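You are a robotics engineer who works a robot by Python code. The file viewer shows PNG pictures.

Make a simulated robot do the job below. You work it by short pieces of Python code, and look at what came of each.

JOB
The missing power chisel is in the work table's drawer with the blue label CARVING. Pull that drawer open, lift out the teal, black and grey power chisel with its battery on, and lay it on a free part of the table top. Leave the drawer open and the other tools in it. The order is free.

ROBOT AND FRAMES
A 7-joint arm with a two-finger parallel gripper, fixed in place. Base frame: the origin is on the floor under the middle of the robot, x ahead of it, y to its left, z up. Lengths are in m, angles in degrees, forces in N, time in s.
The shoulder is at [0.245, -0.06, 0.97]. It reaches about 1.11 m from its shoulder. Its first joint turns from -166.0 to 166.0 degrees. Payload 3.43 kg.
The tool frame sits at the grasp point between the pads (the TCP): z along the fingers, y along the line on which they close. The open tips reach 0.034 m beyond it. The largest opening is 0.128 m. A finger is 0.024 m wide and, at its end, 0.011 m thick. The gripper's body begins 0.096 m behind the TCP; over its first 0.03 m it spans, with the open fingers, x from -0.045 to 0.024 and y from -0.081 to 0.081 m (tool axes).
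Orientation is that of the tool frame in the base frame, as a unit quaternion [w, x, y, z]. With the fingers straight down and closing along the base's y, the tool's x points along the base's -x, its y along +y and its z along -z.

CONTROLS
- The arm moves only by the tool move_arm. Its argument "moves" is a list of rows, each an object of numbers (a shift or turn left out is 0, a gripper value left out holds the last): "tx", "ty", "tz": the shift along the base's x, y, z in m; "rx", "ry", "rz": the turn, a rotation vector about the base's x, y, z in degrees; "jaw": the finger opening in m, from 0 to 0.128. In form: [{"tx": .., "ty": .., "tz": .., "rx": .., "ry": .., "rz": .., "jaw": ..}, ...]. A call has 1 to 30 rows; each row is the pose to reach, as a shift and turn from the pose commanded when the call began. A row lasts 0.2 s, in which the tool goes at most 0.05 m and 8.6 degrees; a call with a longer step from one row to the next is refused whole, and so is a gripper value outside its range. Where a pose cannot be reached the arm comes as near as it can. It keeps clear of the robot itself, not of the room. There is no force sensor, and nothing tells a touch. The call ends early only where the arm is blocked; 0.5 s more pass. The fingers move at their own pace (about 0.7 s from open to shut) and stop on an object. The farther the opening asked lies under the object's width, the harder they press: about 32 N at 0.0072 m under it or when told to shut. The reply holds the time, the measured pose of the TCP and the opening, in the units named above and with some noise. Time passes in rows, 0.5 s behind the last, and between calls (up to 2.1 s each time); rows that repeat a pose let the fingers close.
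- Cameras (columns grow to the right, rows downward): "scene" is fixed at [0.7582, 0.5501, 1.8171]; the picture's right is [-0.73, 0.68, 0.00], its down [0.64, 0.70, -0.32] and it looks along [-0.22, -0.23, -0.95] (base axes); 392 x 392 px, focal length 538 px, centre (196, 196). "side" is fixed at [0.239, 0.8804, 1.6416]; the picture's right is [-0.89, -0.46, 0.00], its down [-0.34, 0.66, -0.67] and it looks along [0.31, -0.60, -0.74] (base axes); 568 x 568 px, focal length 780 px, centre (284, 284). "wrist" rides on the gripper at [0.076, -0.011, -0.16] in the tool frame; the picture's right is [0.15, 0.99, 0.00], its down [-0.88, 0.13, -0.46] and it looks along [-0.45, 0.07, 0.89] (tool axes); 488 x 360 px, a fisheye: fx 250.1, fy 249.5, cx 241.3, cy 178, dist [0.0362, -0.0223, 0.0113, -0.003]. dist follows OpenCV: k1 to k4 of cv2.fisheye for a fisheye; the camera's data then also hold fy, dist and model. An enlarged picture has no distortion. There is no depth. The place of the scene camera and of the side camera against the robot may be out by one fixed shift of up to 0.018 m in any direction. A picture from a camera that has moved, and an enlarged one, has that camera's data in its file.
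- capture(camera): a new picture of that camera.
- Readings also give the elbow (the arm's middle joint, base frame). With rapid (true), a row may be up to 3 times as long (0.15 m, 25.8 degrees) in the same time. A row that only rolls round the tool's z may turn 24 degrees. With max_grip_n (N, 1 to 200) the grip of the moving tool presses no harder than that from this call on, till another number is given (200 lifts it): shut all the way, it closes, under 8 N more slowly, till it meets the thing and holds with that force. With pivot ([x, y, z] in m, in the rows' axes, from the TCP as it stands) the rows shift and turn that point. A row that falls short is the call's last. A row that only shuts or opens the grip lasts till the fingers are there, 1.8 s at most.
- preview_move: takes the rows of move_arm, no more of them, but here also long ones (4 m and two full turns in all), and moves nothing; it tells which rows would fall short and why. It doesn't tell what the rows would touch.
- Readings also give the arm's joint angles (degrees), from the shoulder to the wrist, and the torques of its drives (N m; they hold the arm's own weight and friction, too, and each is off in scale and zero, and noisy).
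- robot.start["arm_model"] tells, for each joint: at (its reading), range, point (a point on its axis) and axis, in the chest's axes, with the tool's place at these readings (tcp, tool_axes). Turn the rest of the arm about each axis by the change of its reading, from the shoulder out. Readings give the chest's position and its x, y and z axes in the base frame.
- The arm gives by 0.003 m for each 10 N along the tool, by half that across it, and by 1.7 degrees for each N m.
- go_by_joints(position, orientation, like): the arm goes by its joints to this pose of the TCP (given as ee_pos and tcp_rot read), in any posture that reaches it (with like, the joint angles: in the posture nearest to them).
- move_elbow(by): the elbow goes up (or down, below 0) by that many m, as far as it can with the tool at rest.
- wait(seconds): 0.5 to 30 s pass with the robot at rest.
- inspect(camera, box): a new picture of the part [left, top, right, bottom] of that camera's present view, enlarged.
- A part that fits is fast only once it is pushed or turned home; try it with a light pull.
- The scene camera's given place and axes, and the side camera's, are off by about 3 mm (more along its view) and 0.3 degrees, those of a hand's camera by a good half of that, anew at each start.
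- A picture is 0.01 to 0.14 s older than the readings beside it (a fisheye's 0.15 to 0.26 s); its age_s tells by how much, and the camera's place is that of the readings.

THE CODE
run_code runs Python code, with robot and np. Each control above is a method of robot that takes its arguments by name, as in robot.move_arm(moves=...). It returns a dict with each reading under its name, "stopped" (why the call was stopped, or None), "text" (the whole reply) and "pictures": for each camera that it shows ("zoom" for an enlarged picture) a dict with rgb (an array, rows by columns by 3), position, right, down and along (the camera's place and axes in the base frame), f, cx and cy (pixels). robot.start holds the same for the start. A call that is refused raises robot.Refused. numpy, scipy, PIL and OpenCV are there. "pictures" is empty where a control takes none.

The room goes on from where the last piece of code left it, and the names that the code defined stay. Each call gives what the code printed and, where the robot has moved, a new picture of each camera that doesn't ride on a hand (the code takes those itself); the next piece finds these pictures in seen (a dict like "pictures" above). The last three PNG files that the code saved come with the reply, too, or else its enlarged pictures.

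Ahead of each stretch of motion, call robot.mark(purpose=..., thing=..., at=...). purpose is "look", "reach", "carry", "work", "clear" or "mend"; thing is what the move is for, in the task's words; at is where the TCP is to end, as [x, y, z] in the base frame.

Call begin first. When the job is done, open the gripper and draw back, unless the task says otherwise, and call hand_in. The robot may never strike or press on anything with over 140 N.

Request:
begin()

```text
The code runs in /workdir/runs/start0.
time: 0.0
ee_pos: [0.5657, 0.1396, 1.1246]
tcp_rot: [-0.001, 0.0, 1.0, 0.0]
width: 0.1276
joint angles: [-44.6, -10.6, -7.4, 112.1, 9.0, 77.7, 28.5]
joint torques: [-1.01, -7.93, -0.02, -9.93, -0.1, 0.11, 0.09]
elbow: [0.2178, -0.0925, 1.4253]
chest position: [0.2592, -0.0, 0.9664]
chest axes: [[0.9999, 0.0004, -0.0137], [-0.0004, 1.0, 0.0], [0.0137, 0.0, 0.9999]]
at 0 s; pictures: scene, side
```

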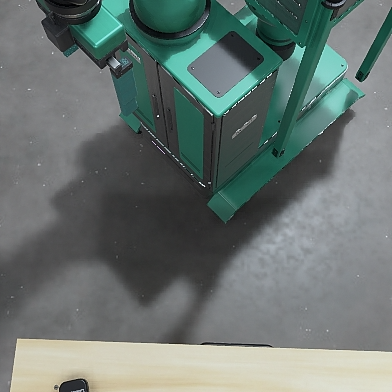

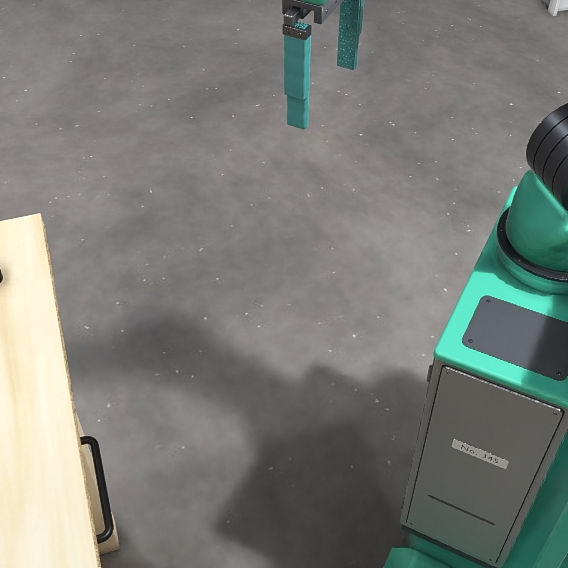

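```python
import numpy as np, cv2
from PIL import Image
print(robot.start.keys())
print(robot.start['arm_model'])
for k,v in robot.start['pictures'].items():
    print(k,{a:b for a,b in v.items() if a!='rgb'})
r=robot.capture(camera='wrist')
print(r['text'])
p=r['pictures']['wrist']
print({a:b for a,b in p.items() if a!='rgb'})
Image.fromarray(p['rgb']).resize((976,720),Image.LANCZOS).save('w0.png')
Image.fromarray(robot.start['pictures']['scene']['rgb']).resize((1176,1176),Image.LANCZOS).save('sc0.png')
Image.fromarray(robot.start['pictures']['side']['rgb']).resize((1136,1136),Image.LANCZOS).save('si0.png')
```

```text
dict_keys(['stopped', 'text', 'time', 'ee_pos', 'tcp_rot', 'width', 'joint angles', 'joint torques', 'elbow', 'chest position', 'chest axes', 'pictures', 'arm_model'])
{'at': [-44.62, -10.61, -7.44, 112.12, 8.98, 77.66, 28.53], 'range': [[-164.0, 164.0], [-84.0, 118.0], [-147.0, 147.0], [2.0, 147.0], [-84.0, 84.0], [-115.0, 115.0], [-172.0, 172.0]], 'point': [[-0.0112, -0.06, -0.1465], [-0.0133, -0.06, 0.0035], [-0.033, -0.0777, 0.1376], [-0.0468, -0.0944, 0.4586], [0.2075, 0.0999, 0.4387], [0.282, 0.1401, 0.4223], [0.284, 0.14, 0.3523]], 'axis': [[0.0137, 0.0, -0.9999], [-0.7024, 0.7117, -0.0096], [-0.1445, -0.1293, 0.981], [-0.6063, 0.7951, 0.0155], [-0.1607, -0.1033, -0.9816], [-0.4773, 0.8786, -0.0144], [0.0277, -0.0013, -0.9996]], 'slides': [False, False, False, False, False, False, False], 'tcp': [0.289, 0.1398, 0.1714], 'tool_axes': [[-0.9996, 0.0001, -0.0277], [0.0001, 1.0, -0.0013], [0.0277, -0.0013, -0.9996]]}
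scene {'position': array([0.7582, 0.5501, 1.8171]), 'right': array([-0.7337,  0.6794,  0.    ]), 'down': array([ 0.6443,  0.6958, -0.3173]), 'along': array([-0.2156, -0.2328, -0.9483]), 'f': 538.5, 'cx': 196.0, 'cy': 196.0, 'age_s': 0.059}
wrist {'position': array([0.4886, 0.1296, 1.2859]), 'right': array([-0.1456,  0.9894, -0.0017]), 'down': array([0.8801, 0.1303, 0.4566]), 'along': array([ 0.4519,  0.0649, -0.8897]), 'f': 250.1, 'cx': 241.3, 'cy': 178.0, 'fy': 249.5, 'dist': array([ 0.0362, -0.0223,  0.0113, -0.003 ]), 'model': 'fisheye', 'age_s': 0.165}
side {'position': array([0.239 , 0.8804, 1.6416]), 'right': array([-0.8868, -0.4622,  0.    ]), 'down': array([-0.3419,  0.6559, -0.673 ]), 'along': array([ 0.3111, -0.5968, -0.7396]), 'f': 780.3, 'cx': 284.0, 'cy': 284.0, 'age_s': 0.073}
taken
{'position': array([0.4886, 0.1296, 1.2859]), 'right': array([-0.1456,  0.9894, -0.0017]), 'down': array([0.8801, 0.1303, 0.4566]), 'along': array([ 0.4519,  0.0649, -0.8897]), 'f': 250.1, 'cx': 241.3, 'cy': 178.0, 'fy': 249.5, 'dist': array([ 0.0362, -0.0223,  0.0113, -0.003 ]), 'model': 'fisheye', 'age_s': 0.165}
at 0 s; pictures: w0.png, sc0.png, si0.png
```

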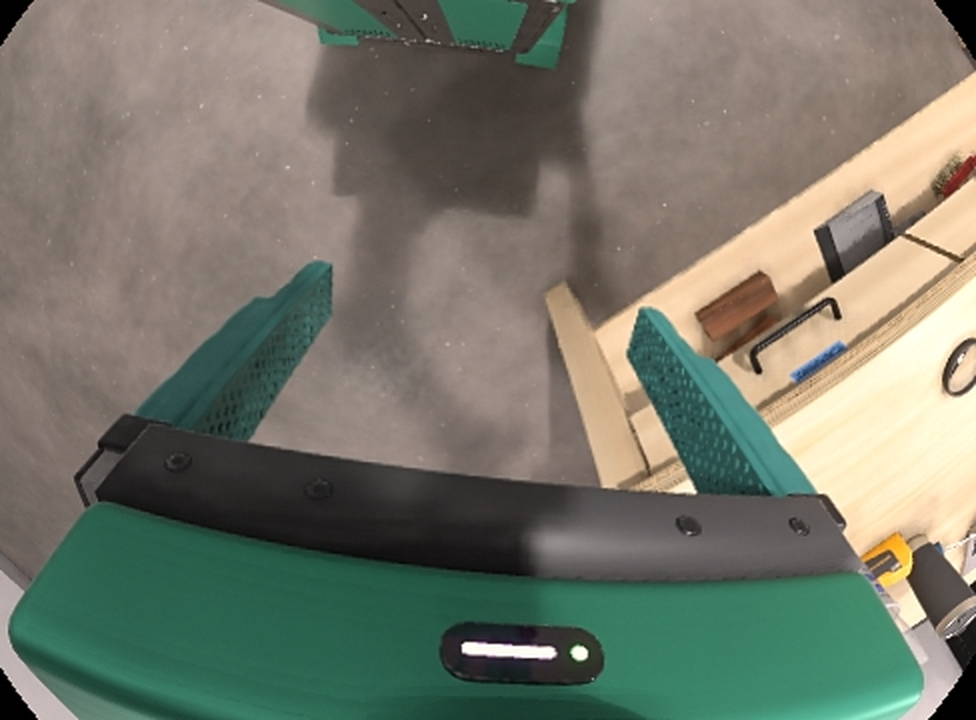

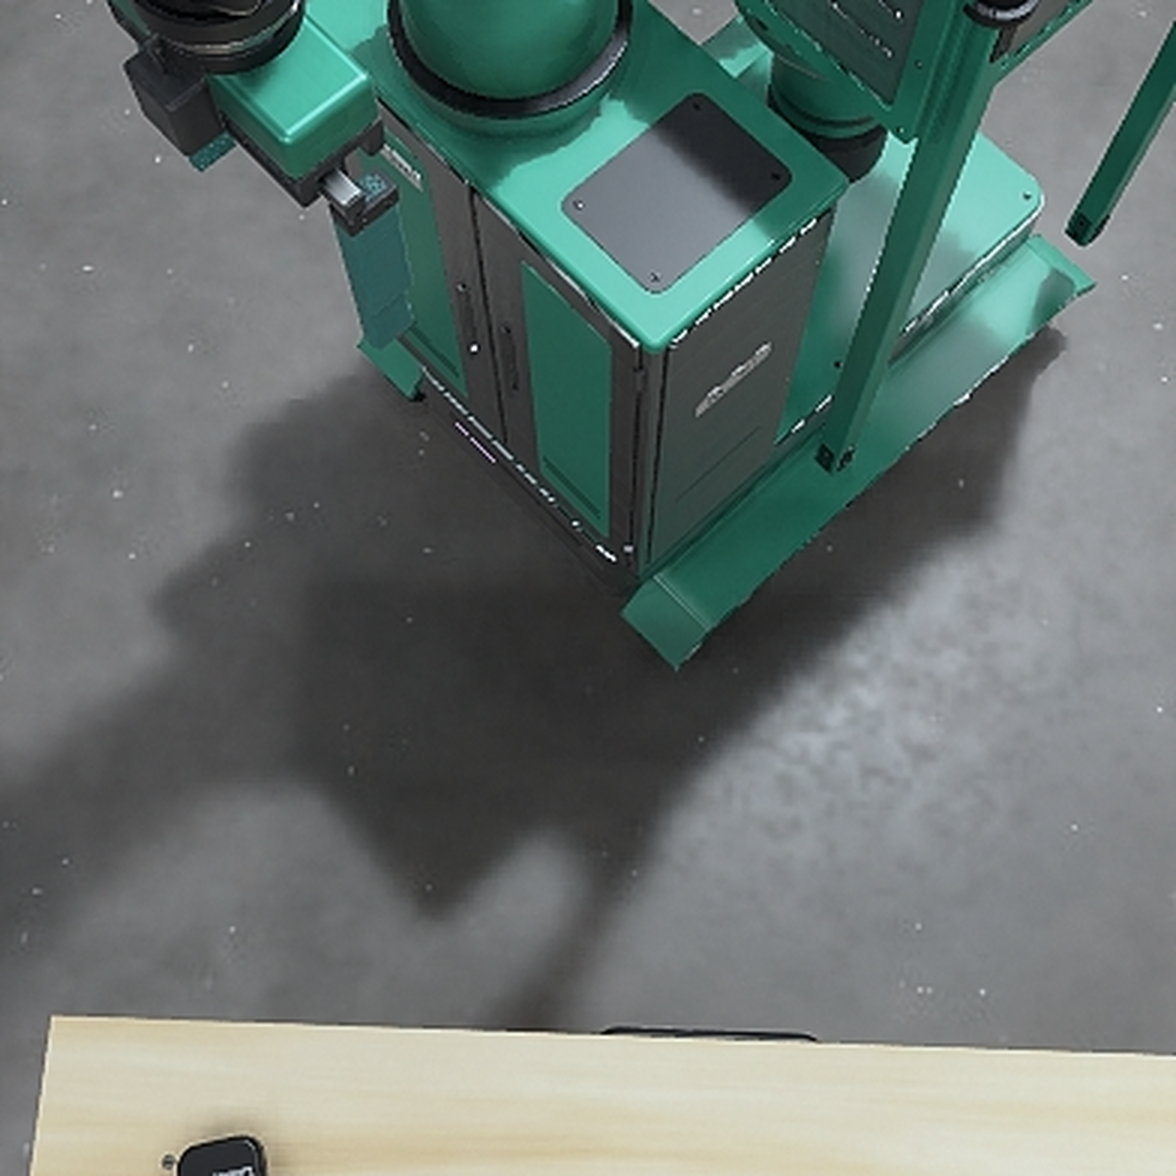

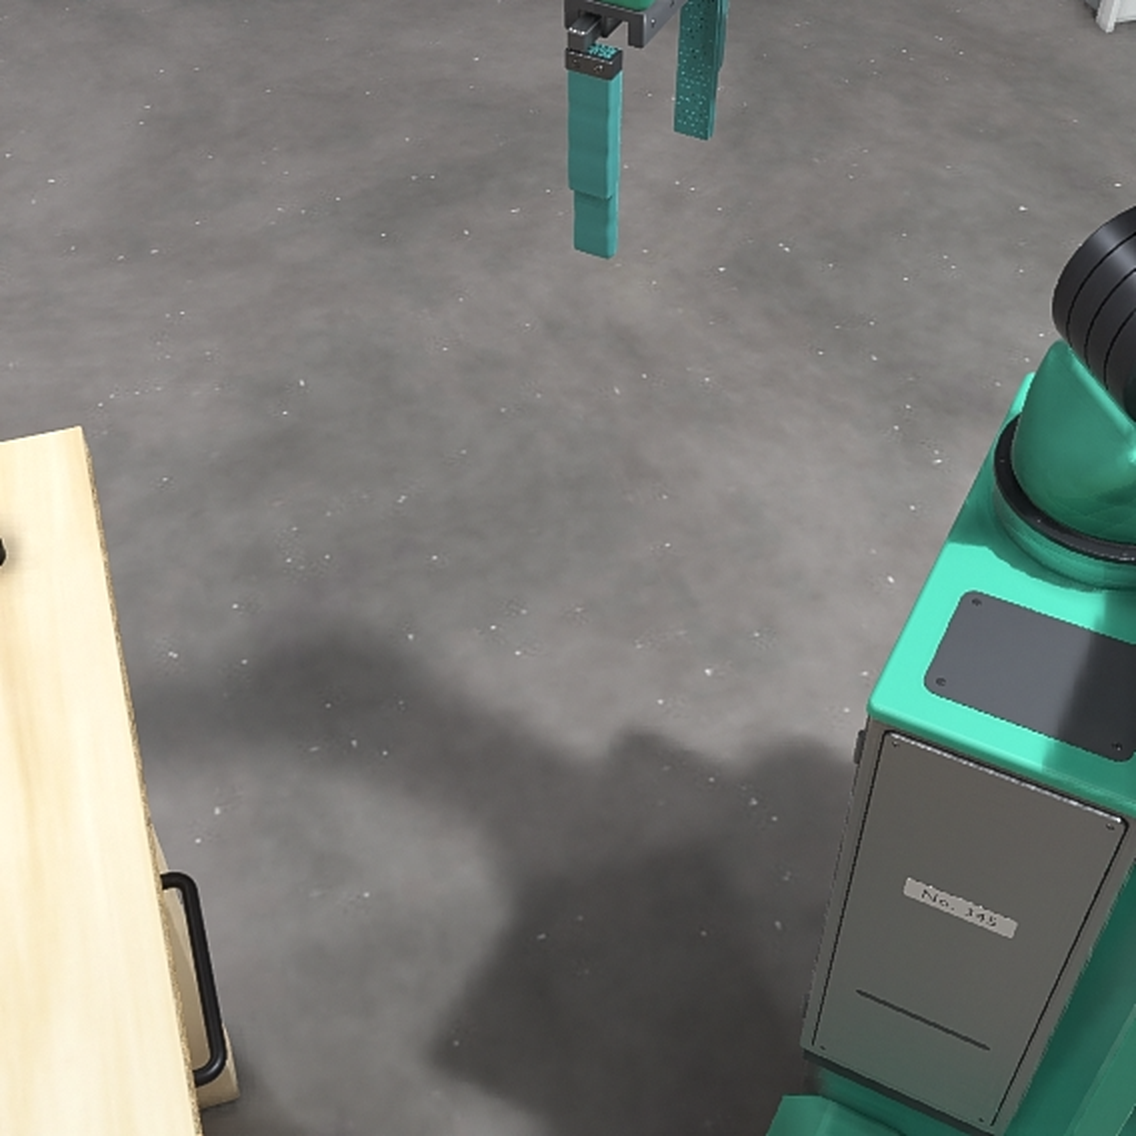

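```python
def insp(cam,box,name):
    r=robot.inspect(camera=cam,box=box)
    p=r['pictures']['zoom']
    Image.fromarray(p['rgb']).save(name)
    print(name,p['rgb'].shape,{a:b for a,b in p.items() if a!='rgb'})
    return p
z1=insp('wrist',[350,120,450,220],'z1.png')
z2=insp('side',[40,410,170,568],'z2.png')
z3=insp('scene',[180,310,290,392],'z3.png')
```

```text
z1.png (488, 488, 3) {'position': array([0.4886, 0.1296, 1.2859]), 'right': array([-0.1456,  0.9894, -0.0017]), 'down': array([0.8801, 0.1303, 0.4566]), 'along': array([ 0.4519,  0.0649, -0.8897]), 'f': 765.8, 'cx': -353.3, 'cy': 277.0, 'age_s': 0.165}
z2.png (568, 568, 3) {'position': array([0.239 , 0.8804, 1.6416]), 'right': array([-0.8868, -0.4622,  0.    ]), 'down': array([-0.3419,  0.6559, -0.673 ]), 'along': array([ 0.3111, -0.5968, -0.7396]), 'f': 2805.1, 'cx': 927.5, 'cy': -453.0, 'age_s': 0.073}
z3.png (392, 392, 3) {'position': array([0.7582, 0.5501, 1.8171]), 'right': array([-0.7337,  0.6794,  0.    ]), 'down': array([ 0.6443,  0.6958, -0.3173]), 'along': array([-0.2156, -0.2328, -0.9483]), 'f': 1919.0, 'cx': 57.0, 'cy': -306.5, 'age_s': 0.059}
at 0 s; pictures: z1.png, z2.png, z3.png
```

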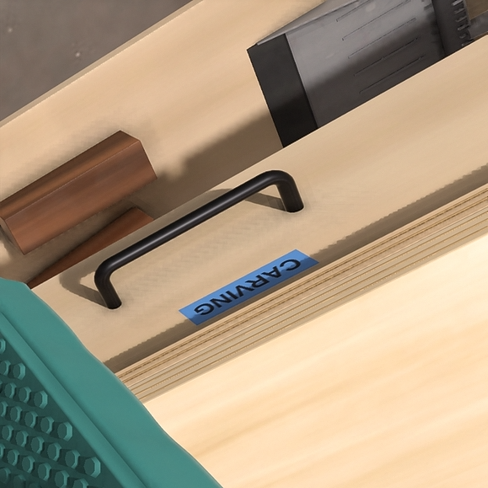

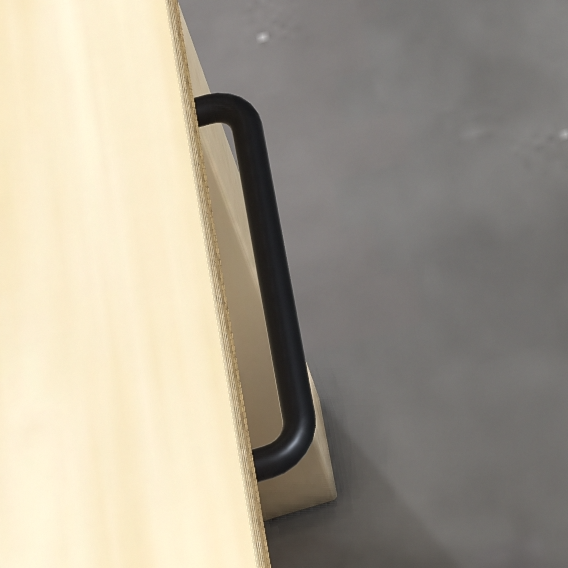

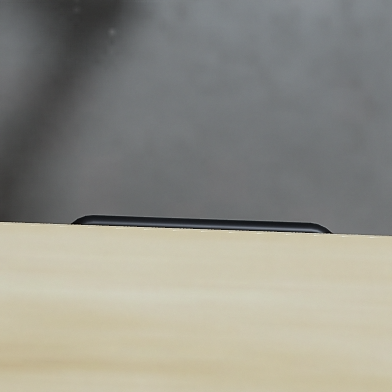

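```python
from scipy.spatial.transform import Rotation as Rot
def ray(p,u,v):
    if p.get('model')=='fisheye':
        K=np.array([[p['f'],0,p['cx']],[0,p['fy'],p['cy']],[0,0,1.]])
        x=(u-p['cx'])/p['f']; y=(v-p['cy'])/p['fy']
        td=np.hypot(x,y); th=td; k=p['dist']
        for _ in range(30):
            th=td/(1+k[0]*th**2+k[1]*th**4+k[2]*th**6+k[3]*th**8)
        s=np.sin(th)/max(td,1e-9)
        d=x*s*p['right']+y*s*p['down']+np.cos(th)*p['along']
    else:
        d=(u-p['cx'])/p['f']*p['right']+(v-p['cy'])/p['f']*p['down']+p['along']
    return np.array(p['position']),d/np.linalg.norm(d)
def proj(p,X):
    d=np.array(X)-p['position']; x,y,z=d@p['right'],d@p['down'],d@p['along']
    if p.get('model')=='fisheye':
        r=np.hypot(x,y); th=np.arctan2(r,z); k=p['dist']
        td=th*(1+k[0]*th**2+k[1]*th**4+k[2]*th**6+k[3]*th**8)
        return np.array([p['cx']+p['f']*td*x/r,p['cy']+p['fy']*td*y/r])
    return np.array([p['cx']+p['f']*x/z,p['cy']+p['f']*y/z])
def tri(*rays):
    A=np.zeros((3,3));b=np.zeros(3)
    for o,d in rays:
        M=np.eye(3)-np.outer(d,d);A+=M;b+=M@o
    X=np.linalg.solve(A,b)
    return X,[round(float(np.linalg.norm((np.eye(3)-np.outer(d,d))@(X-o))),4) for o,d in rays]
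def onz(r,z):
    o,d=r; return o+d*(z-o[2])/d[2]
np.set_printoptions(precision=4,suppress=True)
W0=p if p.get('model')=='fisheye' else None
SC0=robot.start['pictures']['scene'];SI0=robot.start['pictures']['side']
print(tri(ray(z1,102,270),ray(z2,243,112)), tri(ray(z1,102,270),ray(z2,243,112),ray(z3,86,223)))
print(tri(ray(z1,281,178),ray(z2,295,445)), tri(ray(z1,281,178),ray(z2,295,445),ray(z3,320,230)))
# table corner
print(tri(ray(SC0,51/3,1016/3),ray(SI0,81/2,427/2)))
z4=insp('scene',[0,320,72,392],'z4.png')
z5=insp('side',[0,180,110,290],'z5.png')
z6=insp('wrist',[368,150,488,330],'z6.png')
```

```text
(array([0.7049, 0.5216, 0.7489]), [0.0017, 0.0017]) (array([0.7061, 0.5205, 0.748 ]), [0.0029, 0.0013, 0.0025])
(array([0.6118, 0.6172, 0.7524]), [0.001, 0.001]) (array([0.6143, 0.6131, 0.751 ]), [0.0052, 0.0036, 0.0077])
(array([0.9407, 0.2993, 0.8715]), [0.0005, 0.0005])
z4.png (392, 392, 3) {'position': array([0.7582, 0.5501, 1.8171]), 'right': array([-0.7337,  0.6794,  0.    ]), 'down': array([ 0.6443,  0.6958, -0.3173]), 'along': array([-0.2156, -0.2328, -0.9483]), 'f': 2931.9, 'cx': 1067.1, 'cy': -675.1, 'age_s': 0.059}
z5.png (568, 568, 3) {'position': array([0.239 , 0.8804, 1.6416]), 'right': array([-0.8868, -0.4622,  0.    ]), 'down': array([-0.3419,  0.6559, -0.673 ]), 'along': array([ 0.3111, -0.5968, -0.7396]), 'f': 4029.1, 'cx': 1466.5, 'cy': 537.0, 'age_s': 0.073}
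z6.png (488, 488, 3) {'position': array([0.4886, 0.1296, 1.2859]), 'right': array([-0.1456,  0.9894, -0.0017]), 'down': array([0.8801, 0.1303, 0.4566]), 'along': array([ 0.4519,  0.0649, -0.8897]), 'f': 211.2, 'cx': 34.8, 'cy': 34.8, 'age_s': 0.165}
at 0 s; pictures: z4.png, z5.png, z6.png
```

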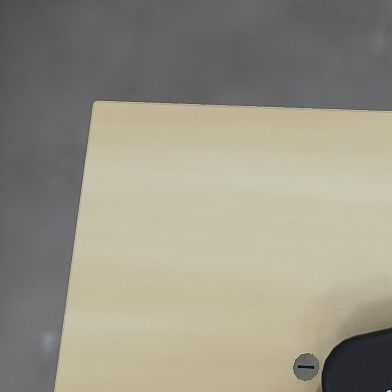

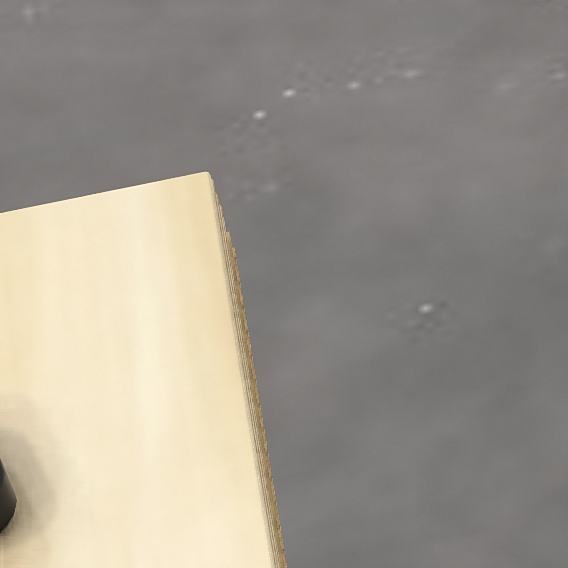

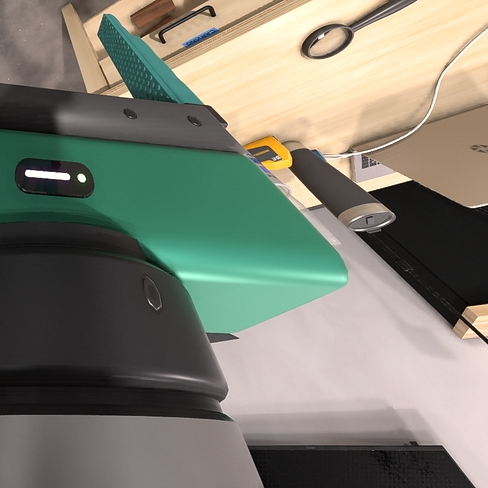

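```python
C,e=tri(ray(z4,94,101),ray(z5,209,172));print(C,e)
zt=C[2]
for P,pts in [(SC0,[(51/3,1016/3),(1176/3,1054/3),(28/3,1176/3)]),(SI0,[(81/2,427/2),(194/2,1136/2),(0,441/2)]),(z3,[(0,222),(392,236)]),(z2,[(167,0),(258,568)])]:
    print([onz(ray(P,*q),zt) for q in pts])
za=insp('wrist',[410,130,488,260],'za.png')
zb=insp('wrist',[400,230,488,330],'zb.png')
zc=insp('wrist',[260,100,380,260],'zc.png')
```

```text
[0.9401 0.2997 0.8725] [0.0005, 0.0005]
[array([0.9403, 0.2991, 0.8725]), array([0.4886, 0.7456, 0.8725]), array([1.0008, 0.3591, 0.8725])]
[array([0.94  , 0.3005, 0.8725]), array([0.5508, 0.6872, 0.8725]), array([0.9821, 0.3392, 0.8725])]
[array([0.7433, 0.4941, 0.8725]), array([0.6112, 0.6252, 0.8725])]
[array([0.689 , 0.549 , 0.8725]), array([0.5501, 0.6869, 0.8725])]
za.png (488, 488, 3) {'position': array([0.4886, 0.1296, 1.2859]), 'right': array([-0.1456,  0.9894, -0.0017]), 'down': array([0.8801, 0.1303, 0.4566]), 'along': array([ 0.4519,  0.0649, -0.8897]), 'f': 611.5, 'cx': -465.6, 'cy': 175.6, 'age_s': 0.165}
zb.png (488, 488, 3) {'position': array([0.4886, 0.1296, 1.2859]), 'right': array([-0.1456,  0.9894, -0.0017]), 'down': array([0.8801, 0.1303, 0.4566]), 'along': array([ 0.4519,  0.0649, -0.8897]), 'f': 256.5, 'cx': -62.3, 'cy': -62.3, 'age_s': 0.165}
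zc.png (488, 488, 3) {'position': array([0.4886, 0.1296, 1.2859]), 'right': array([-0.1456,  0.9894, -0.0017]), 'down': array([0.8801, 0.1303, 0.4566]), 'along': array([ 0.4519,  0.0649, -0.8897]), 'f': 664.1, 'cx': 7.4, 'cy': 237.2, 'age_s': 0.165}
at 0 s; pictures: za.png, zb.png, zc.png
```

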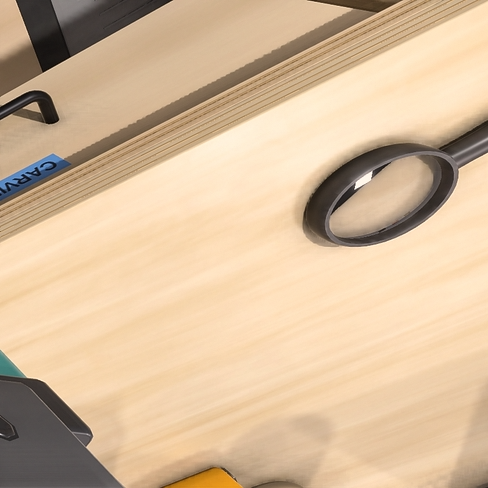

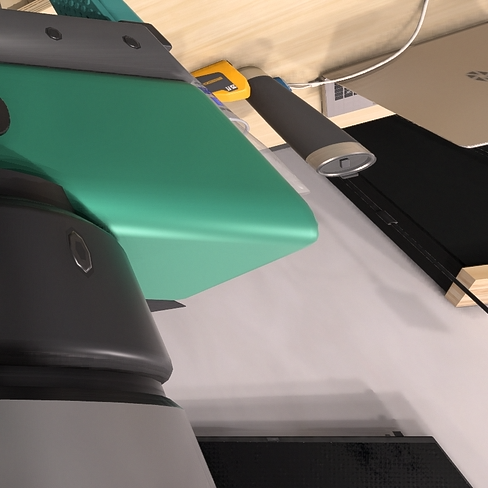

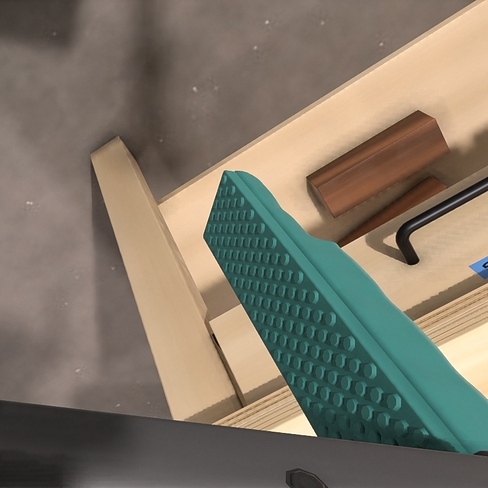

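```python
ang=np.radians(45.25)
V=np.array([np.cos(ang),np.sin(ang),0]);U=np.array([-np.sin(ang),np.cos(ang),0]);Z=np.array([0,0,1.])
O=np.array([C[0],C[1],0])
def T(u,v,z): return O+u*U+v*V+z*Z
def toT(X): d=np.array(X)-O; return np.array([d@U,d@V,d[2]])
def projN(p,X):
    d=X-p['position']; x,y,z=d@p['right'],d@p['down'],d@p['along']
    if p.get('model')=='fisheye':
        r=np.hypot(x,y)+1e-12; th=np.arctan2(r,z); k=p['dist']
        td=th*(1+k[0]*th**2+k[1]*th**4+k[2]*th**6+k[3]*th**8)
        return p['cx']+p['f']*td*x/r,p['cy']+p['fy']*td*y/r
    return p['cx']+p['f']*x/z,p['cy']+p['f']*y/z
def ortho(p,z,ur,vr,s=1000,name=None,grid=0.05):
    # seen from above, standing at the front: u grows to the left, v grows upward
    us=np.arange(ur[1],ur[0],-1/s); vs=np.arange(vr[1],vr[0],-1/s)
    uu,vv=np.meshgrid(us,vs)
    X=O+uu[...,None]*U+vv[...,None]*V+z*Z
    a,b=projN(p,X)
    im=cv2.remap(p['rgb'],a.astype(np.float32),b.astype(np.float32),cv2.INTER_CUBIC)
    im=np.ascontiguousarray(im)
    if grid:
        for u in np.arange(np.ceil(ur[0]/grid)*grid,ur[1],grid):
            x=int((ur[1]-u)*s); cv2.line(im,(x,0),(x,8),(255,0,0),1); cv2.putText(im,'%.2f'%u,(x-14,20),0,0.35,(255,0,0),1)
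            for v in np.arange(np.ceil(vr[0]/grid)*grid,vr[1],grid):
                cv2.circle(im,(x,int((vr[1]-v)*s)),1,(255,0,0),-1)
        for v in np.arange(np.ceil(vr[0]/grid)*grid,vr[1],grid):
            y=int((vr[1]-v)*s); cv2.putText(im,'%.2f'%v,(2,y+4),0,0.35,(255,0,0),1)
    if name: Image.fromarray(im).save(name)
    return im
ortho(W0,zt,(-0.1,1.1),(-0.15,0.7),900,'o1.png')
for a,b,c in [((102,270),(243,112),(86,223)),((281,178),(295,445),(320,230))]:
    print(toT(tri(ray(z1,*a),ray(z2,*b))[0]))
def onv(r,v):
    o,d=r; t=(v-(o-O)@V)/(d@V); return o+t*d
for vv in (0.025,0.03,0.035):
  print(vv,[toT(onv(ray(z1,*q),vv)) for q in [(113,304),(295,208),(179,310),(297,249),(33,287),(487,36)]])
  print([toT(onv(ray(zc,*q),vv)) for q in [(209,322),(244,405)]], toT(onv(ray(W0,905/2,236/2),vv)))
print('edge',[toT(onz(ray(z1,*q),zt)) for q in [(143,402),(487,213)]],[toT(onv(ray(z1,*q),0)) for q in [(143,402),(487,213),(115,372),(487,184)]])
```

```text
[ 0.3232 -0.008   0.7489]
[ 0.4567 -0.0056  0.7524]
0.025 [array([0.3195, 0.025 , 0.7486]), array([0.4591, 0.025 , 0.751 ]), array([0.3481, 0.025 , 0.7885]), array([0.4325, 0.025 , 0.7894]), array([0.284 , 0.025 , 0.6794]), array([0.6481, 0.025 , 0.6849])]
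[array([0.1278, 0.025 , 0.6807]), array([0.1244, 0.025 , 0.8119])] [0.6547 0.025  0.6921]
0.03 [array([0.3207, 0.03  , 0.7428]), array([0.4619, 0.03  , 0.7452]), array([0.3497, 0.03  , 0.7831]), array([0.435 , 0.03  , 0.7841]), array([0.2849, 0.03  , 0.6729]), array([0.6529, 0.03  , 0.6784])]
[array([0.127 , 0.03  , 0.6742]), array([0.1236, 0.03  , 0.8067])] [0.6596 0.03   0.6857]
0.035 [array([0.322, 0.035, 0.737]), array([0.4646, 0.035 , 0.7395]), array([0.3512, 0.035 , 0.7777]), array([0.4375, 0.035 , 0.7787]), array([0.2858, 0.035 , 0.6663]), array([0.6578, 0.035 , 0.6719])]
[array([0.1262, 0.035 , 0.6676]), array([0.1228, 0.035 , 0.8016])] [0.6645 0.035  0.6793]
edge [array([0.2799, 0.0016, 0.8725]), array([ 0.4886, -0.0104,  0.8725])] [array([ 0.2796, -0.    ,  0.874 ]), array([0.4956, 0.    , 0.8625]), array([ 0.28  , -0.    ,  0.8395]), array([0.5135, 0.    , 0.8422])]
at 0 s; pictures: o1.png
```

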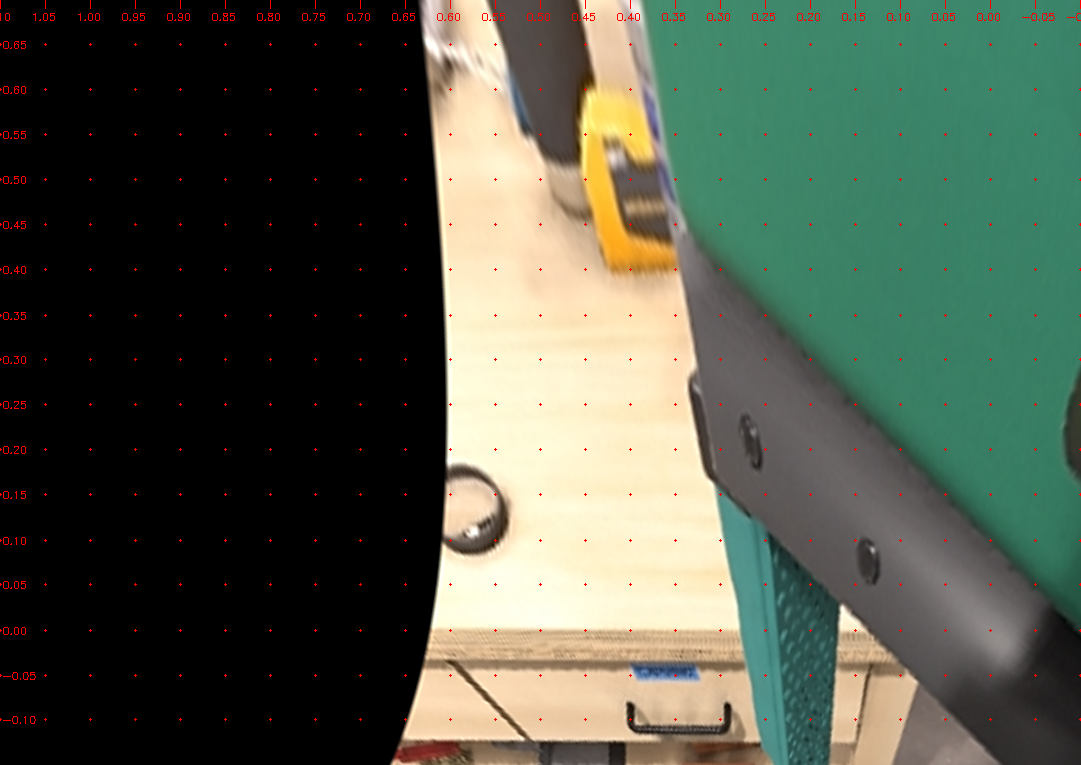

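```python
f1=insp('side',[275,40,370,135],'f1.png')
f2=insp('scene',[85,50,155,120],'f2.png')
def Rq(q): return Rot.from_quat([q[1],q[2],q[3],q[0]])
st=robot.start
Rt=Rq(st['tcp_rot']).as_matrix(); P0=np.array(st['ee_pos'])
for P,n in ((f1,'f1.png'),(f2,'f2.png')):
    im=cv2.resize(P['rgb'],None,fx=2,fy=2,interpolation=cv2.INTER_CUBIC)
    for sy in (-1,1):
        for yy in (0.0638,0.0748):
            for sx in (-1,1):
                q=proj(P,P0+Rt@np.array([sx*0.012,sy*yy,0.034]))
                print(n,sy,yy,sx,q*2)
                cv2.circle(im,tuple(int(a) for a in q*2),2,(255,0,0),-1)
    Image.fromarray(im).save(n)
print('cab corner',tri(ray(SC0,652/3,340/3),ray(SI0,872/2,708/2)))
```

```text
f1.png (568, 568, 3) {'position': array([0.239 , 0.8804, 1.6416]), 'right': array([-0.8868, -0.4622,  0.    ]), 'down': array([-0.3419,  0.6559, -0.673 ]), 'along': array([ 0.3111, -0.5968, -0.7396]), 'f': 4665.3, 'cx': 53.8, 'cy': 1458.9, 'age_s': 0.073}
f2.png (392, 392, 3) {'position': array([0.7582, 0.5501, 1.8171]), 'right': array([-0.7337,  0.6794,  0.    ]), 'down': array([ 0.6443,  0.6958, -0.3173]), 'along': array([-0.2156, -0.2328, -0.9483]), 'f': 3015.6, 'cx': 621.6, 'cy': 817.6, 'age_s': 0.059}
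f1.png -1 0.0638 -1 [780.2129 355.8144]
f1.png -1 0.0638 1 [986.8249 413.6915]
f1.png -1 0.0748 -1 [823.2516 305.2956]
f1.png -1 0.0748 1 [1028.822   362.4077]
f1.png 1 0.0638 -1 [235.9255 994.6982]
f1.png 1 0.0638 1 [ 455.3487 1062.692 ]
f1.png 1 0.0748 -1 [ 184.7408 1054.7788]
f1.png 1 0.0748 1 [ 405.3342 1123.7661]
f2.png -1 0.0638 -1 [-121.9992   82.4033]
f2.png -1 0.0638 1 [ 12.2178 -18.836 ]
f2.png -1 0.0748 -1 [-171.4451   32.2349]
f2.png -1 0.0748 1 [-37.3345 -68.3939]
f2.png 1 0.0638 -1 [474.4599 687.5794]
f2.png 1 0.0638 1 [609.8172 578.8299]
f2.png 1 0.0748 -1 [527.9371 741.8381]
f2.png 1 0.0748 1 [663.3836 632.4023]
cab corner (array([0.3563, 0.1848, 0.7592]), [0.0028, 0.0028])
at 0 s; pictures: f1.png, f2.png
```

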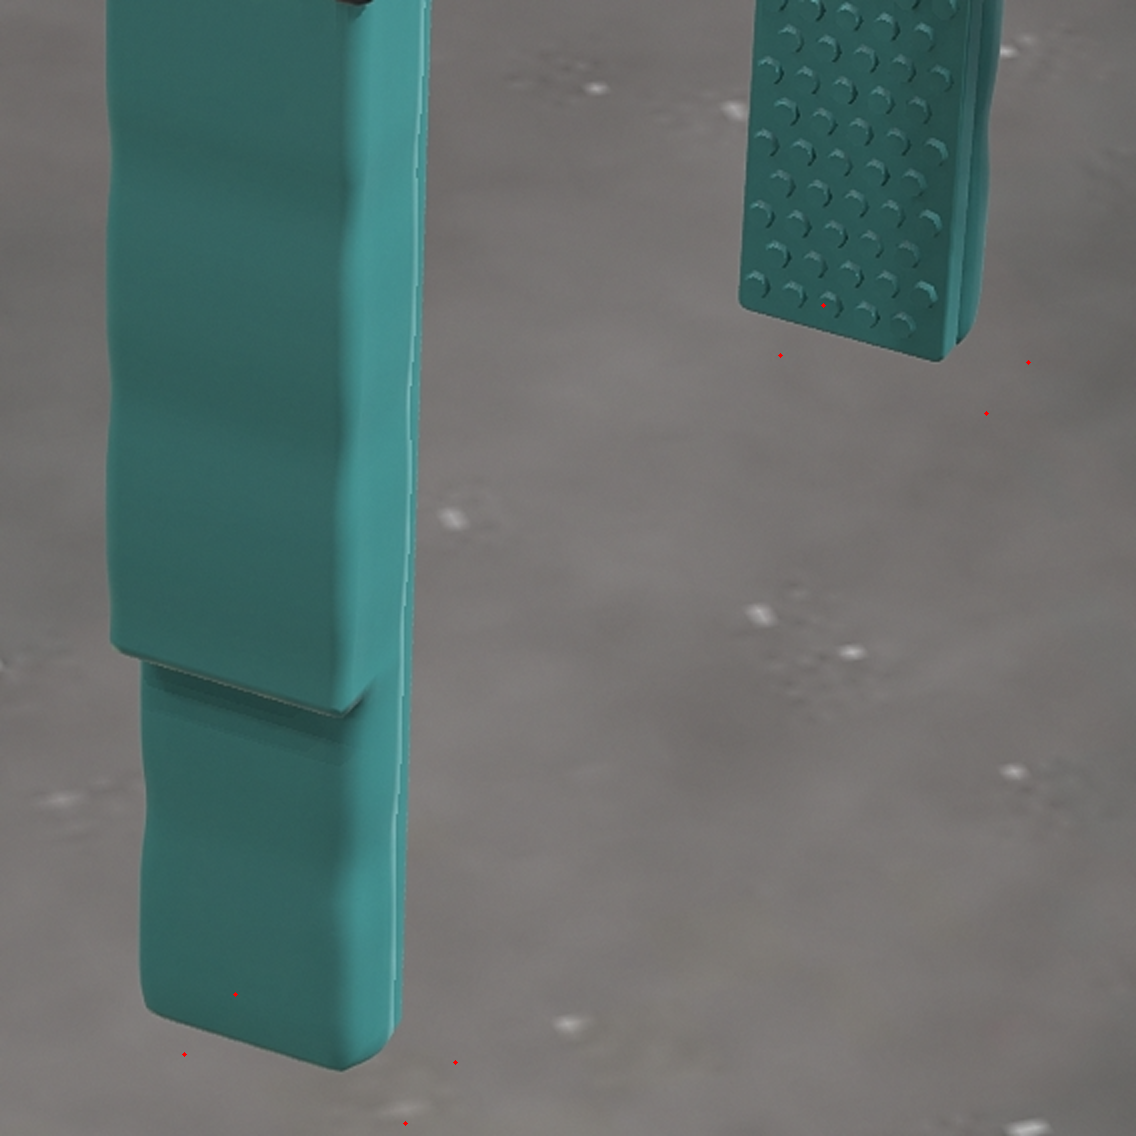

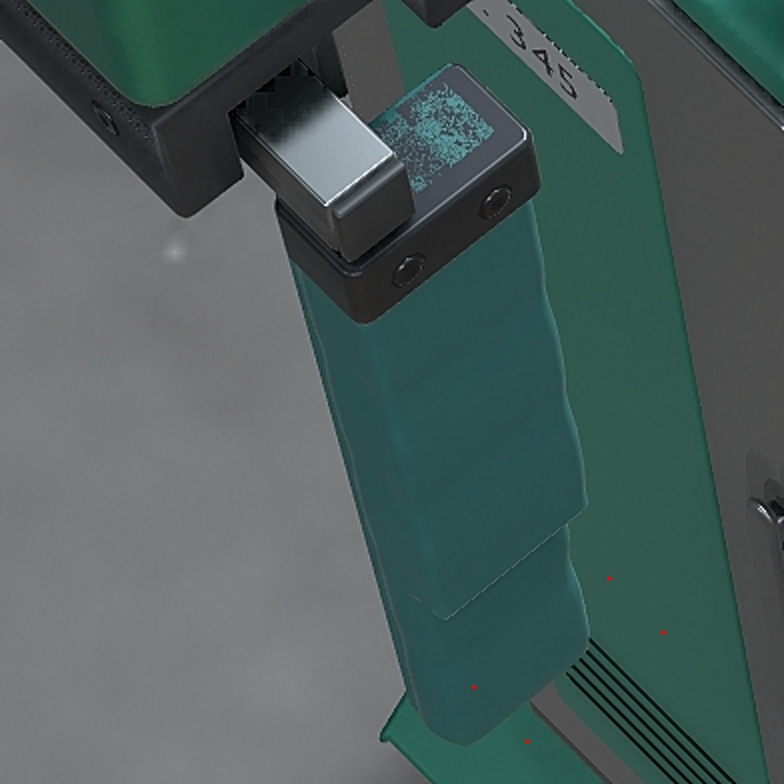

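```python
Xa,e=tri(ray(f1,140/2,1010/2),ray(f2,457/2,750/2)); print(Xa-(P0+Rt@np.array([-0.012,0.0748,0.034])),e)
Xb,e=tri(ray(f1,350/2,1074/2),ray(f2,593/2,645/2)); print(Xb-(P0+Rt@np.array([0.012,0.0748,0.034])),e)
sh=-((Xa-(P0+Rt@np.array([-0.012,0.0748,0.034])))+(Xb-(P0+Rt@np.array([0.012,0.0748,0.034]))))/2
print(sh)
def S(p):
    q=dict(p); q['position']=p['position']+sh; return q
for a,b,c in [((102,270),(243,112),(86,223)),((281,178),(295,445),(320,230))]:
    X,e=tri(ray(z1,*a),ray(S(z2),*b)); print(toT(X),e)
    X,e=tri(ray(z1,*a),ray(S(z2),*b),ray(S(z3),*c)); print(toT(X),e)
print(toT(C+sh))
# wrist check on finger tips
for sy in (-1,1):
    for sx in (-1,1):
        print(sy,sx,2*proj(W0,P0+Rt@np.array([sx*0.012,sy*0.0638,0.034])))
```

```text
[ 0.0077 -0.0057 -0.0007] [0.0002, 0.0002]
[ 0.0083 -0.0048  0.0001] [0.0002, 0.0002]
[-0.008   0.0052  0.0003]
[ 0.326  -0.0071  0.7434] [0.0015, 0.0015]
[ 0.3271 -0.0086  0.7452] [0.0027, 0.0012, 0.0021]
[ 0.4606 -0.0045  0.7468] [0.0022, 0.0022]
[ 0.4582 -0.0072  0.7478] [0.0033, 0.0043, 0.0053]
[ 0.0094 -0.0019  0.8729]
-1 -1 [330.7658 314.9752]
-1 1 [332.2495 262.354 ]
1 -1 [617.6328 353.2969]
1 1 [631.6811 304.0544]
at 0 s; pictures: none, as the robot has not moved
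```

```python
g1=insp('wrist',[140,115,200,175],'g1.png')
g2=insp('wrist',[295,135,355,195],'g2.png')
for P,n,sy in ((g1,'g1.png',-1),(g2,'g2.png',1)):
    im=P['rgb'].copy()
    for sx in (-1,1):
        q=proj(P,P0+Rt@np.array([sx*0.012,sy*0.0638,0.034])); print(q)
        cv2.circle(im,tuple(int(a) for a in q),2,(255,0,0),-1)
    Image.fromarray(im).save(n)
am=robot.start['arm_model']
CP=np.array(st['chest position']);CA=np.array(st['chest axes']).T
def fk(q):
    R=np.eye(3);t=np.zeros(3);pts=[]
    for i in range(7):
        a=np.array(am['axis'][i]);a=a/np.linalg.norm(a);pt=np.array(am['point'][i])
        pts.append(CP+CA@(R@pt+t))
        Ri=Rot.from_rotvec(a*np.radians(q[i]-am['at'][i])).as_matrix()
        t=R@(pt-Ri@pt)+t; R=R@Ri
    return CP+CA@(R@np.array(am['tcp'])+t), CA@R@np.array(am['tool_axes']).T, np.array(pts)
print(fk(am['at']))
```

```text
g1.png (488, 488, 3) {'position': array([0.4886, 0.1296, 1.2859]), 'right': array([-0.1456,  0.9894, -0.0017]), 'down': array([0.8801, 0.1303, 0.4566]), 'along': array([ 0.4519,  0.0649, -0.8897]), 'f': 1817.0, 'cx': 790.2, 'cy': 501.3, 'age_s': 0.165}
g2.png (488, 488, 3) {'position': array([0.4886, 0.1296, 1.2859]), 'right': array([-0.1456,  0.9894, -0.0017]), 'down': array([0.8801, 0.1303, 0.4566]), 'along': array([ 0.4519,  0.0649, -0.8897]), 'f': 1796.5, 'cx': -391.9, 'cy': 345.2, 'age_s': 0.165}
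[221.7599 347.3412]
[222.5605 146.8945]
[103.9104 335.251 ]
[160.0683 152.4102]
(array([0.5505, 0.1399, 1.1338]), array([[-0.9999, -0.0003,  0.014 ],
       [-0.0003,  1.    , -0.0013],
       [-0.014 , -0.0013, -0.9999]]), array([[ 0.246 , -0.06  ,  0.8201],
       [ 0.246 , -0.06  ,  0.9701],
       [ 0.2281, -0.0777,  1.1044],
       [ 0.2187, -0.0944,  1.4256],
       [ 0.4726,  0.1   ,  1.4022],
       [ 0.5469,  0.1402,  1.3848],
       [ 0.5479,  0.1401,  1.3148]]))
at 0 s; pictures: g1.png, g2.png
```

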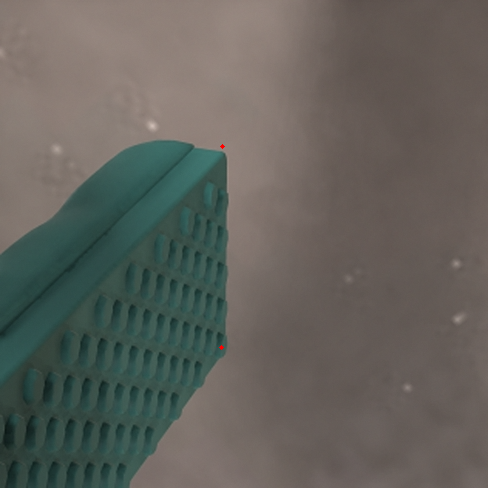

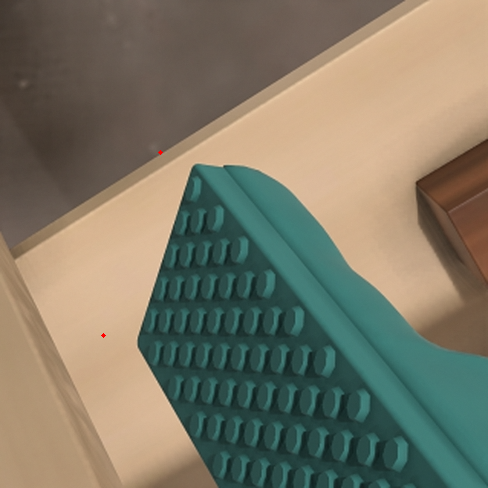

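```python
from scipy.spatial.transform import Slerp
from scipy.interpolate import CubicSpline, PchipInterpolator
cmdP=P0.copy(); cmdR=Rq([0,0,1,0])
def Rtilt(th,yaw=0):
    th=np.radians(th)
    z=np.sin(th)*V-np.cos(th)*Z; y=np.cos(th)*V+np.sin(th)*Z; x=np.cross(y,z)
    return Rot.from_rotvec([0,0,np.radians(yaw)])*Rot.from_matrix(np.array([x,y,z]).T)
def rows_from(poses,P=None,R=None):
    P=cmdP if P is None else P; R=cmdR if R is None else R
    out=[]
    for p_,r_,j in poses:
        d=p_-P; rv=np.degrees((r_*R.inv()).as_rotvec())
        row=dict(tx=float(d[0]),ty=float(d[1]),tz=float(d[2]),rx=float(rv[0]),ry=float(rv[1]),rz=float(rv[2]))
        if j is not None: row['jaw']=float(j)
        out.append(row)
    return out
def ease(n,a=0.25):
    t=np.arange(1,n+1)/n; vm=1/(1-a)
    return np.where(t<a,vm*t*t/(2*a),np.where(t>1-a,1-vm*(1-t)**2/(2*a),vm*(t-a/2)))
def line(p0,r0,p1,r1,j0=None,j1=None,step=0.042,rstep=7.5,a=0.25,n=None):
    L=np.linalg.norm(p1-p0); A=np.degrees((r1*r0.inv()).magnitude())
    if n is None: n=int(np.ceil(max(L/step,A/rstep,1)/(1-a)))
    sl=Slerp([0,1],Rot.concatenate([r0,r1]))
    return [(p0+(p1-p0)*s,sl(min(s,1)),None if j1 is None else j0+(j1-j0)*s) for s in ease(n,a)]
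log=[]
def go(poses,**kw):
    global cmdP,cmdR,last
    r=robot.move_arm(moves=rows_from(poses),**kw)
    cmdP,cmdR=poses[-1][0].copy(),poses[-1][1]
    last=r; log.append(r)
    print(r['text'])
    print('T',toT(r['ee_pos']),'err',np.array(r['ee_pos'])-cmdP,'rot err',np.degrees((Rq(r['tcp_rot'])*cmdR.inv()).as_rotvec()),'stopped',r['stopped'])
    return r
bar=T(0.393,-0.007,0.746)
R40=Rtilt(40); tz40=R40.apply([0,0,1])
pre=bar-0.085*tz40
g=bar-0.018*tz40
ps=[(pre,R40,0.03),(g,R40,0.03)]
for d,th in [(0.05,40),(0.1,35),(0.15,30),(0.2,25),(0.25,20),(0.3,15),(0.35,12),(0.4,10)]:
    R_=Rtilt(th); ps.append((bar-d*V-0.018*R_.apply([0,0,1]),R_,0.0))
r=robot.preview_move(moves=rows_from(ps)); print(r)
ps=[(pre,R40,0.03),(g,R40,0.03)]+[(g-d*V,R40,0) for d in np.arange(0.05,0.41,0.05)]
r=robot.preview_move(moves=rows_from(ps)); print(r['text'])
```

```text
{'stopped': None, 'text': 'every row is in reach', 'every row is in reach': '', 'pictures': {}}
would fall short: row 8, 9, 10 (row 8: joint 4 at its end (1 is at the shoulder); short by 0.028 m and 0.0 degrees; no clear posture reaches the last pose from here; it does with the tool turned by [-27.0, 3.0, -14.0] degrees about the base axes)
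at 0 s; pictures: scene, side
```

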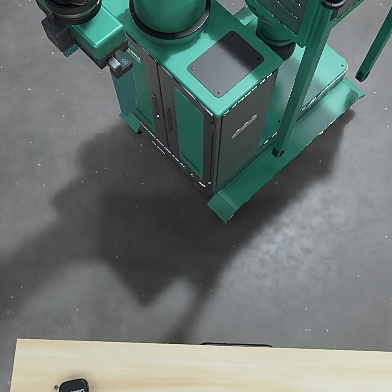

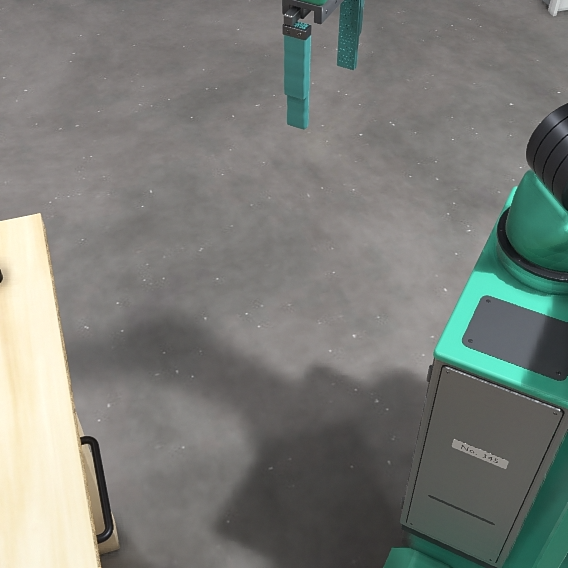

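```python
robot.mark(purpose='reach',thing='handle of the CARVING drawer',at=[float(x) for x in g])
r=go(line(cmdP,cmdR,pre,R40,0.128,0.028))
def cap(name,cam='wrist',k=2):
    p=robot.capture(camera=cam)['pictures'][cam]
    Image.fromarray(cv2.resize(p['rgb'],None,fx=k,fy=k,interpolation=cv2.INTER_CUBIC)).save(name); return p
W1=cap('w1.png')
print(proj(W1,bar))
```

```text
time: 5.2
ee_pos: [0.6159, 0.5322, 0.8131]
tcp_rot: [0.13, 0.359, 0.869, 0.316]
width: 0.0278
joint angles: [-65.8, 33.2, -0.9, 114.1, 12.9, -5.7, 106.8]
joint torques: [-0.82, -29.18, -0.99, -6.44, 0.35, -0.86, 0.05]
elbow: [0.364, 0.1987, 1.3308]
joints allow a turn about the tool's z of: [70.0, -290.0]
chest position: [0.2591, 0.0001, 0.9664]
chest axes: [[0.9999, 0.0003, -0.0137], [-0.0003, 1.0, 0.0], [0.0137, 0.0, 0.9999]]
T [ 0.3939 -0.0631  0.8131] err [-0.0017 -0.0004  0.002 ] rot err [-0.0016  0.0781 -0.1231] stopped None
[241.133  135.9646]
at 5 s; pictures: scene, side, w1.png
```

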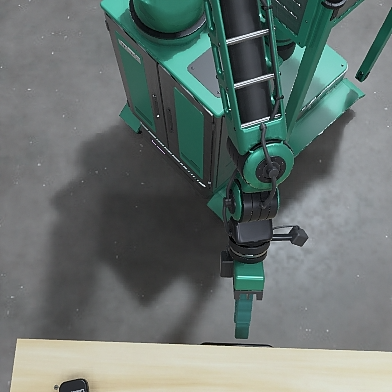

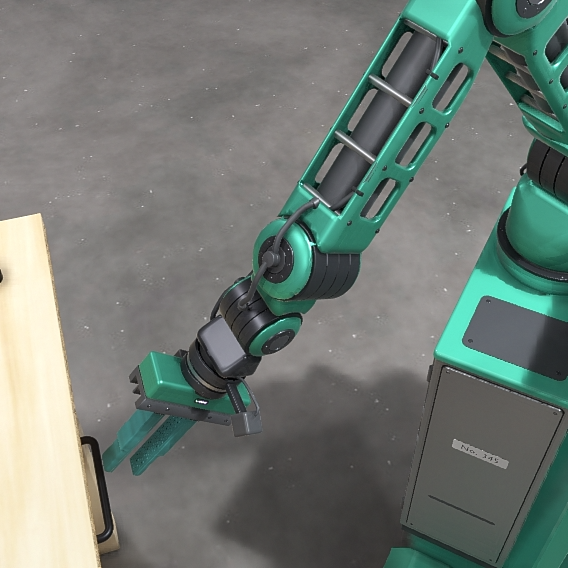

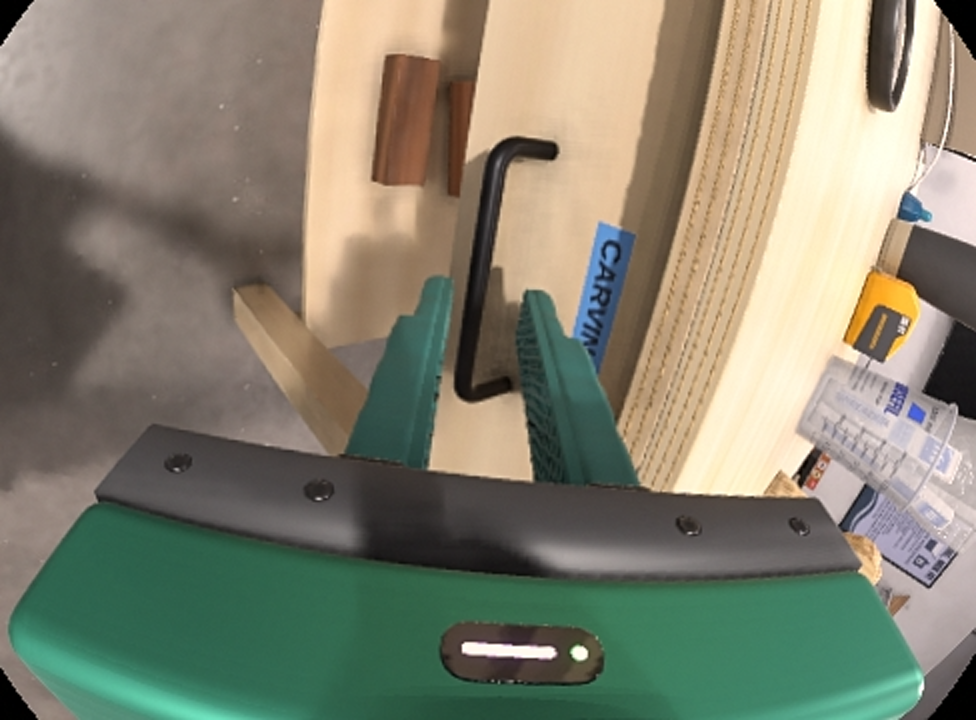

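```python
h1=insp('wrist',[180,55,330,205],'h1.png')
h2=insp('side',[60,410,200,550],'h2.png')
h3=insp('scene',[195,280,285,370],'h3.png')
```

```text
h1.png (488, 488, 3) {'position': array([0.4835, 0.5072, 0.9286]), 'right': array([0.4337, 0.6388, 0.6355]), 'down': array([ 0.4871, -0.7596,  0.431 ]), 'along': array([ 0.7581,  0.1227, -0.6406]), 'f': 727.9, 'cx': 196.4, 'cy': 405.3, 'age_s': 0.163}
h2.png (568, 568, 3) {'position': array([0.239 , 0.8804, 1.6416]), 'right': array([-0.8868, -0.4622,  0.    ]), 'down': array([-0.3419,  0.6559, -0.673 ]), 'along': array([ 0.3111, -0.5968, -0.7396]), 'f': 3165.7, 'cx': 908.8, 'cy': -511.2, 'age_s': 0.071}
h3.png (392, 392, 3) {'position': array([0.7582, 0.5501, 1.8171]), 'right': array([-0.7337,  0.6794,  0.    ]), 'down': array([ 0.6443,  0.6958, -0.3173]), 'along': array([-0.2156, -0.2328, -0.9483]), 'f': 2345.5, 'cx': 4.4, 'cy': -365.9, 'age_s': 0.057}
at 5 s; pictures: h1.png, h2.png, h3.png
```

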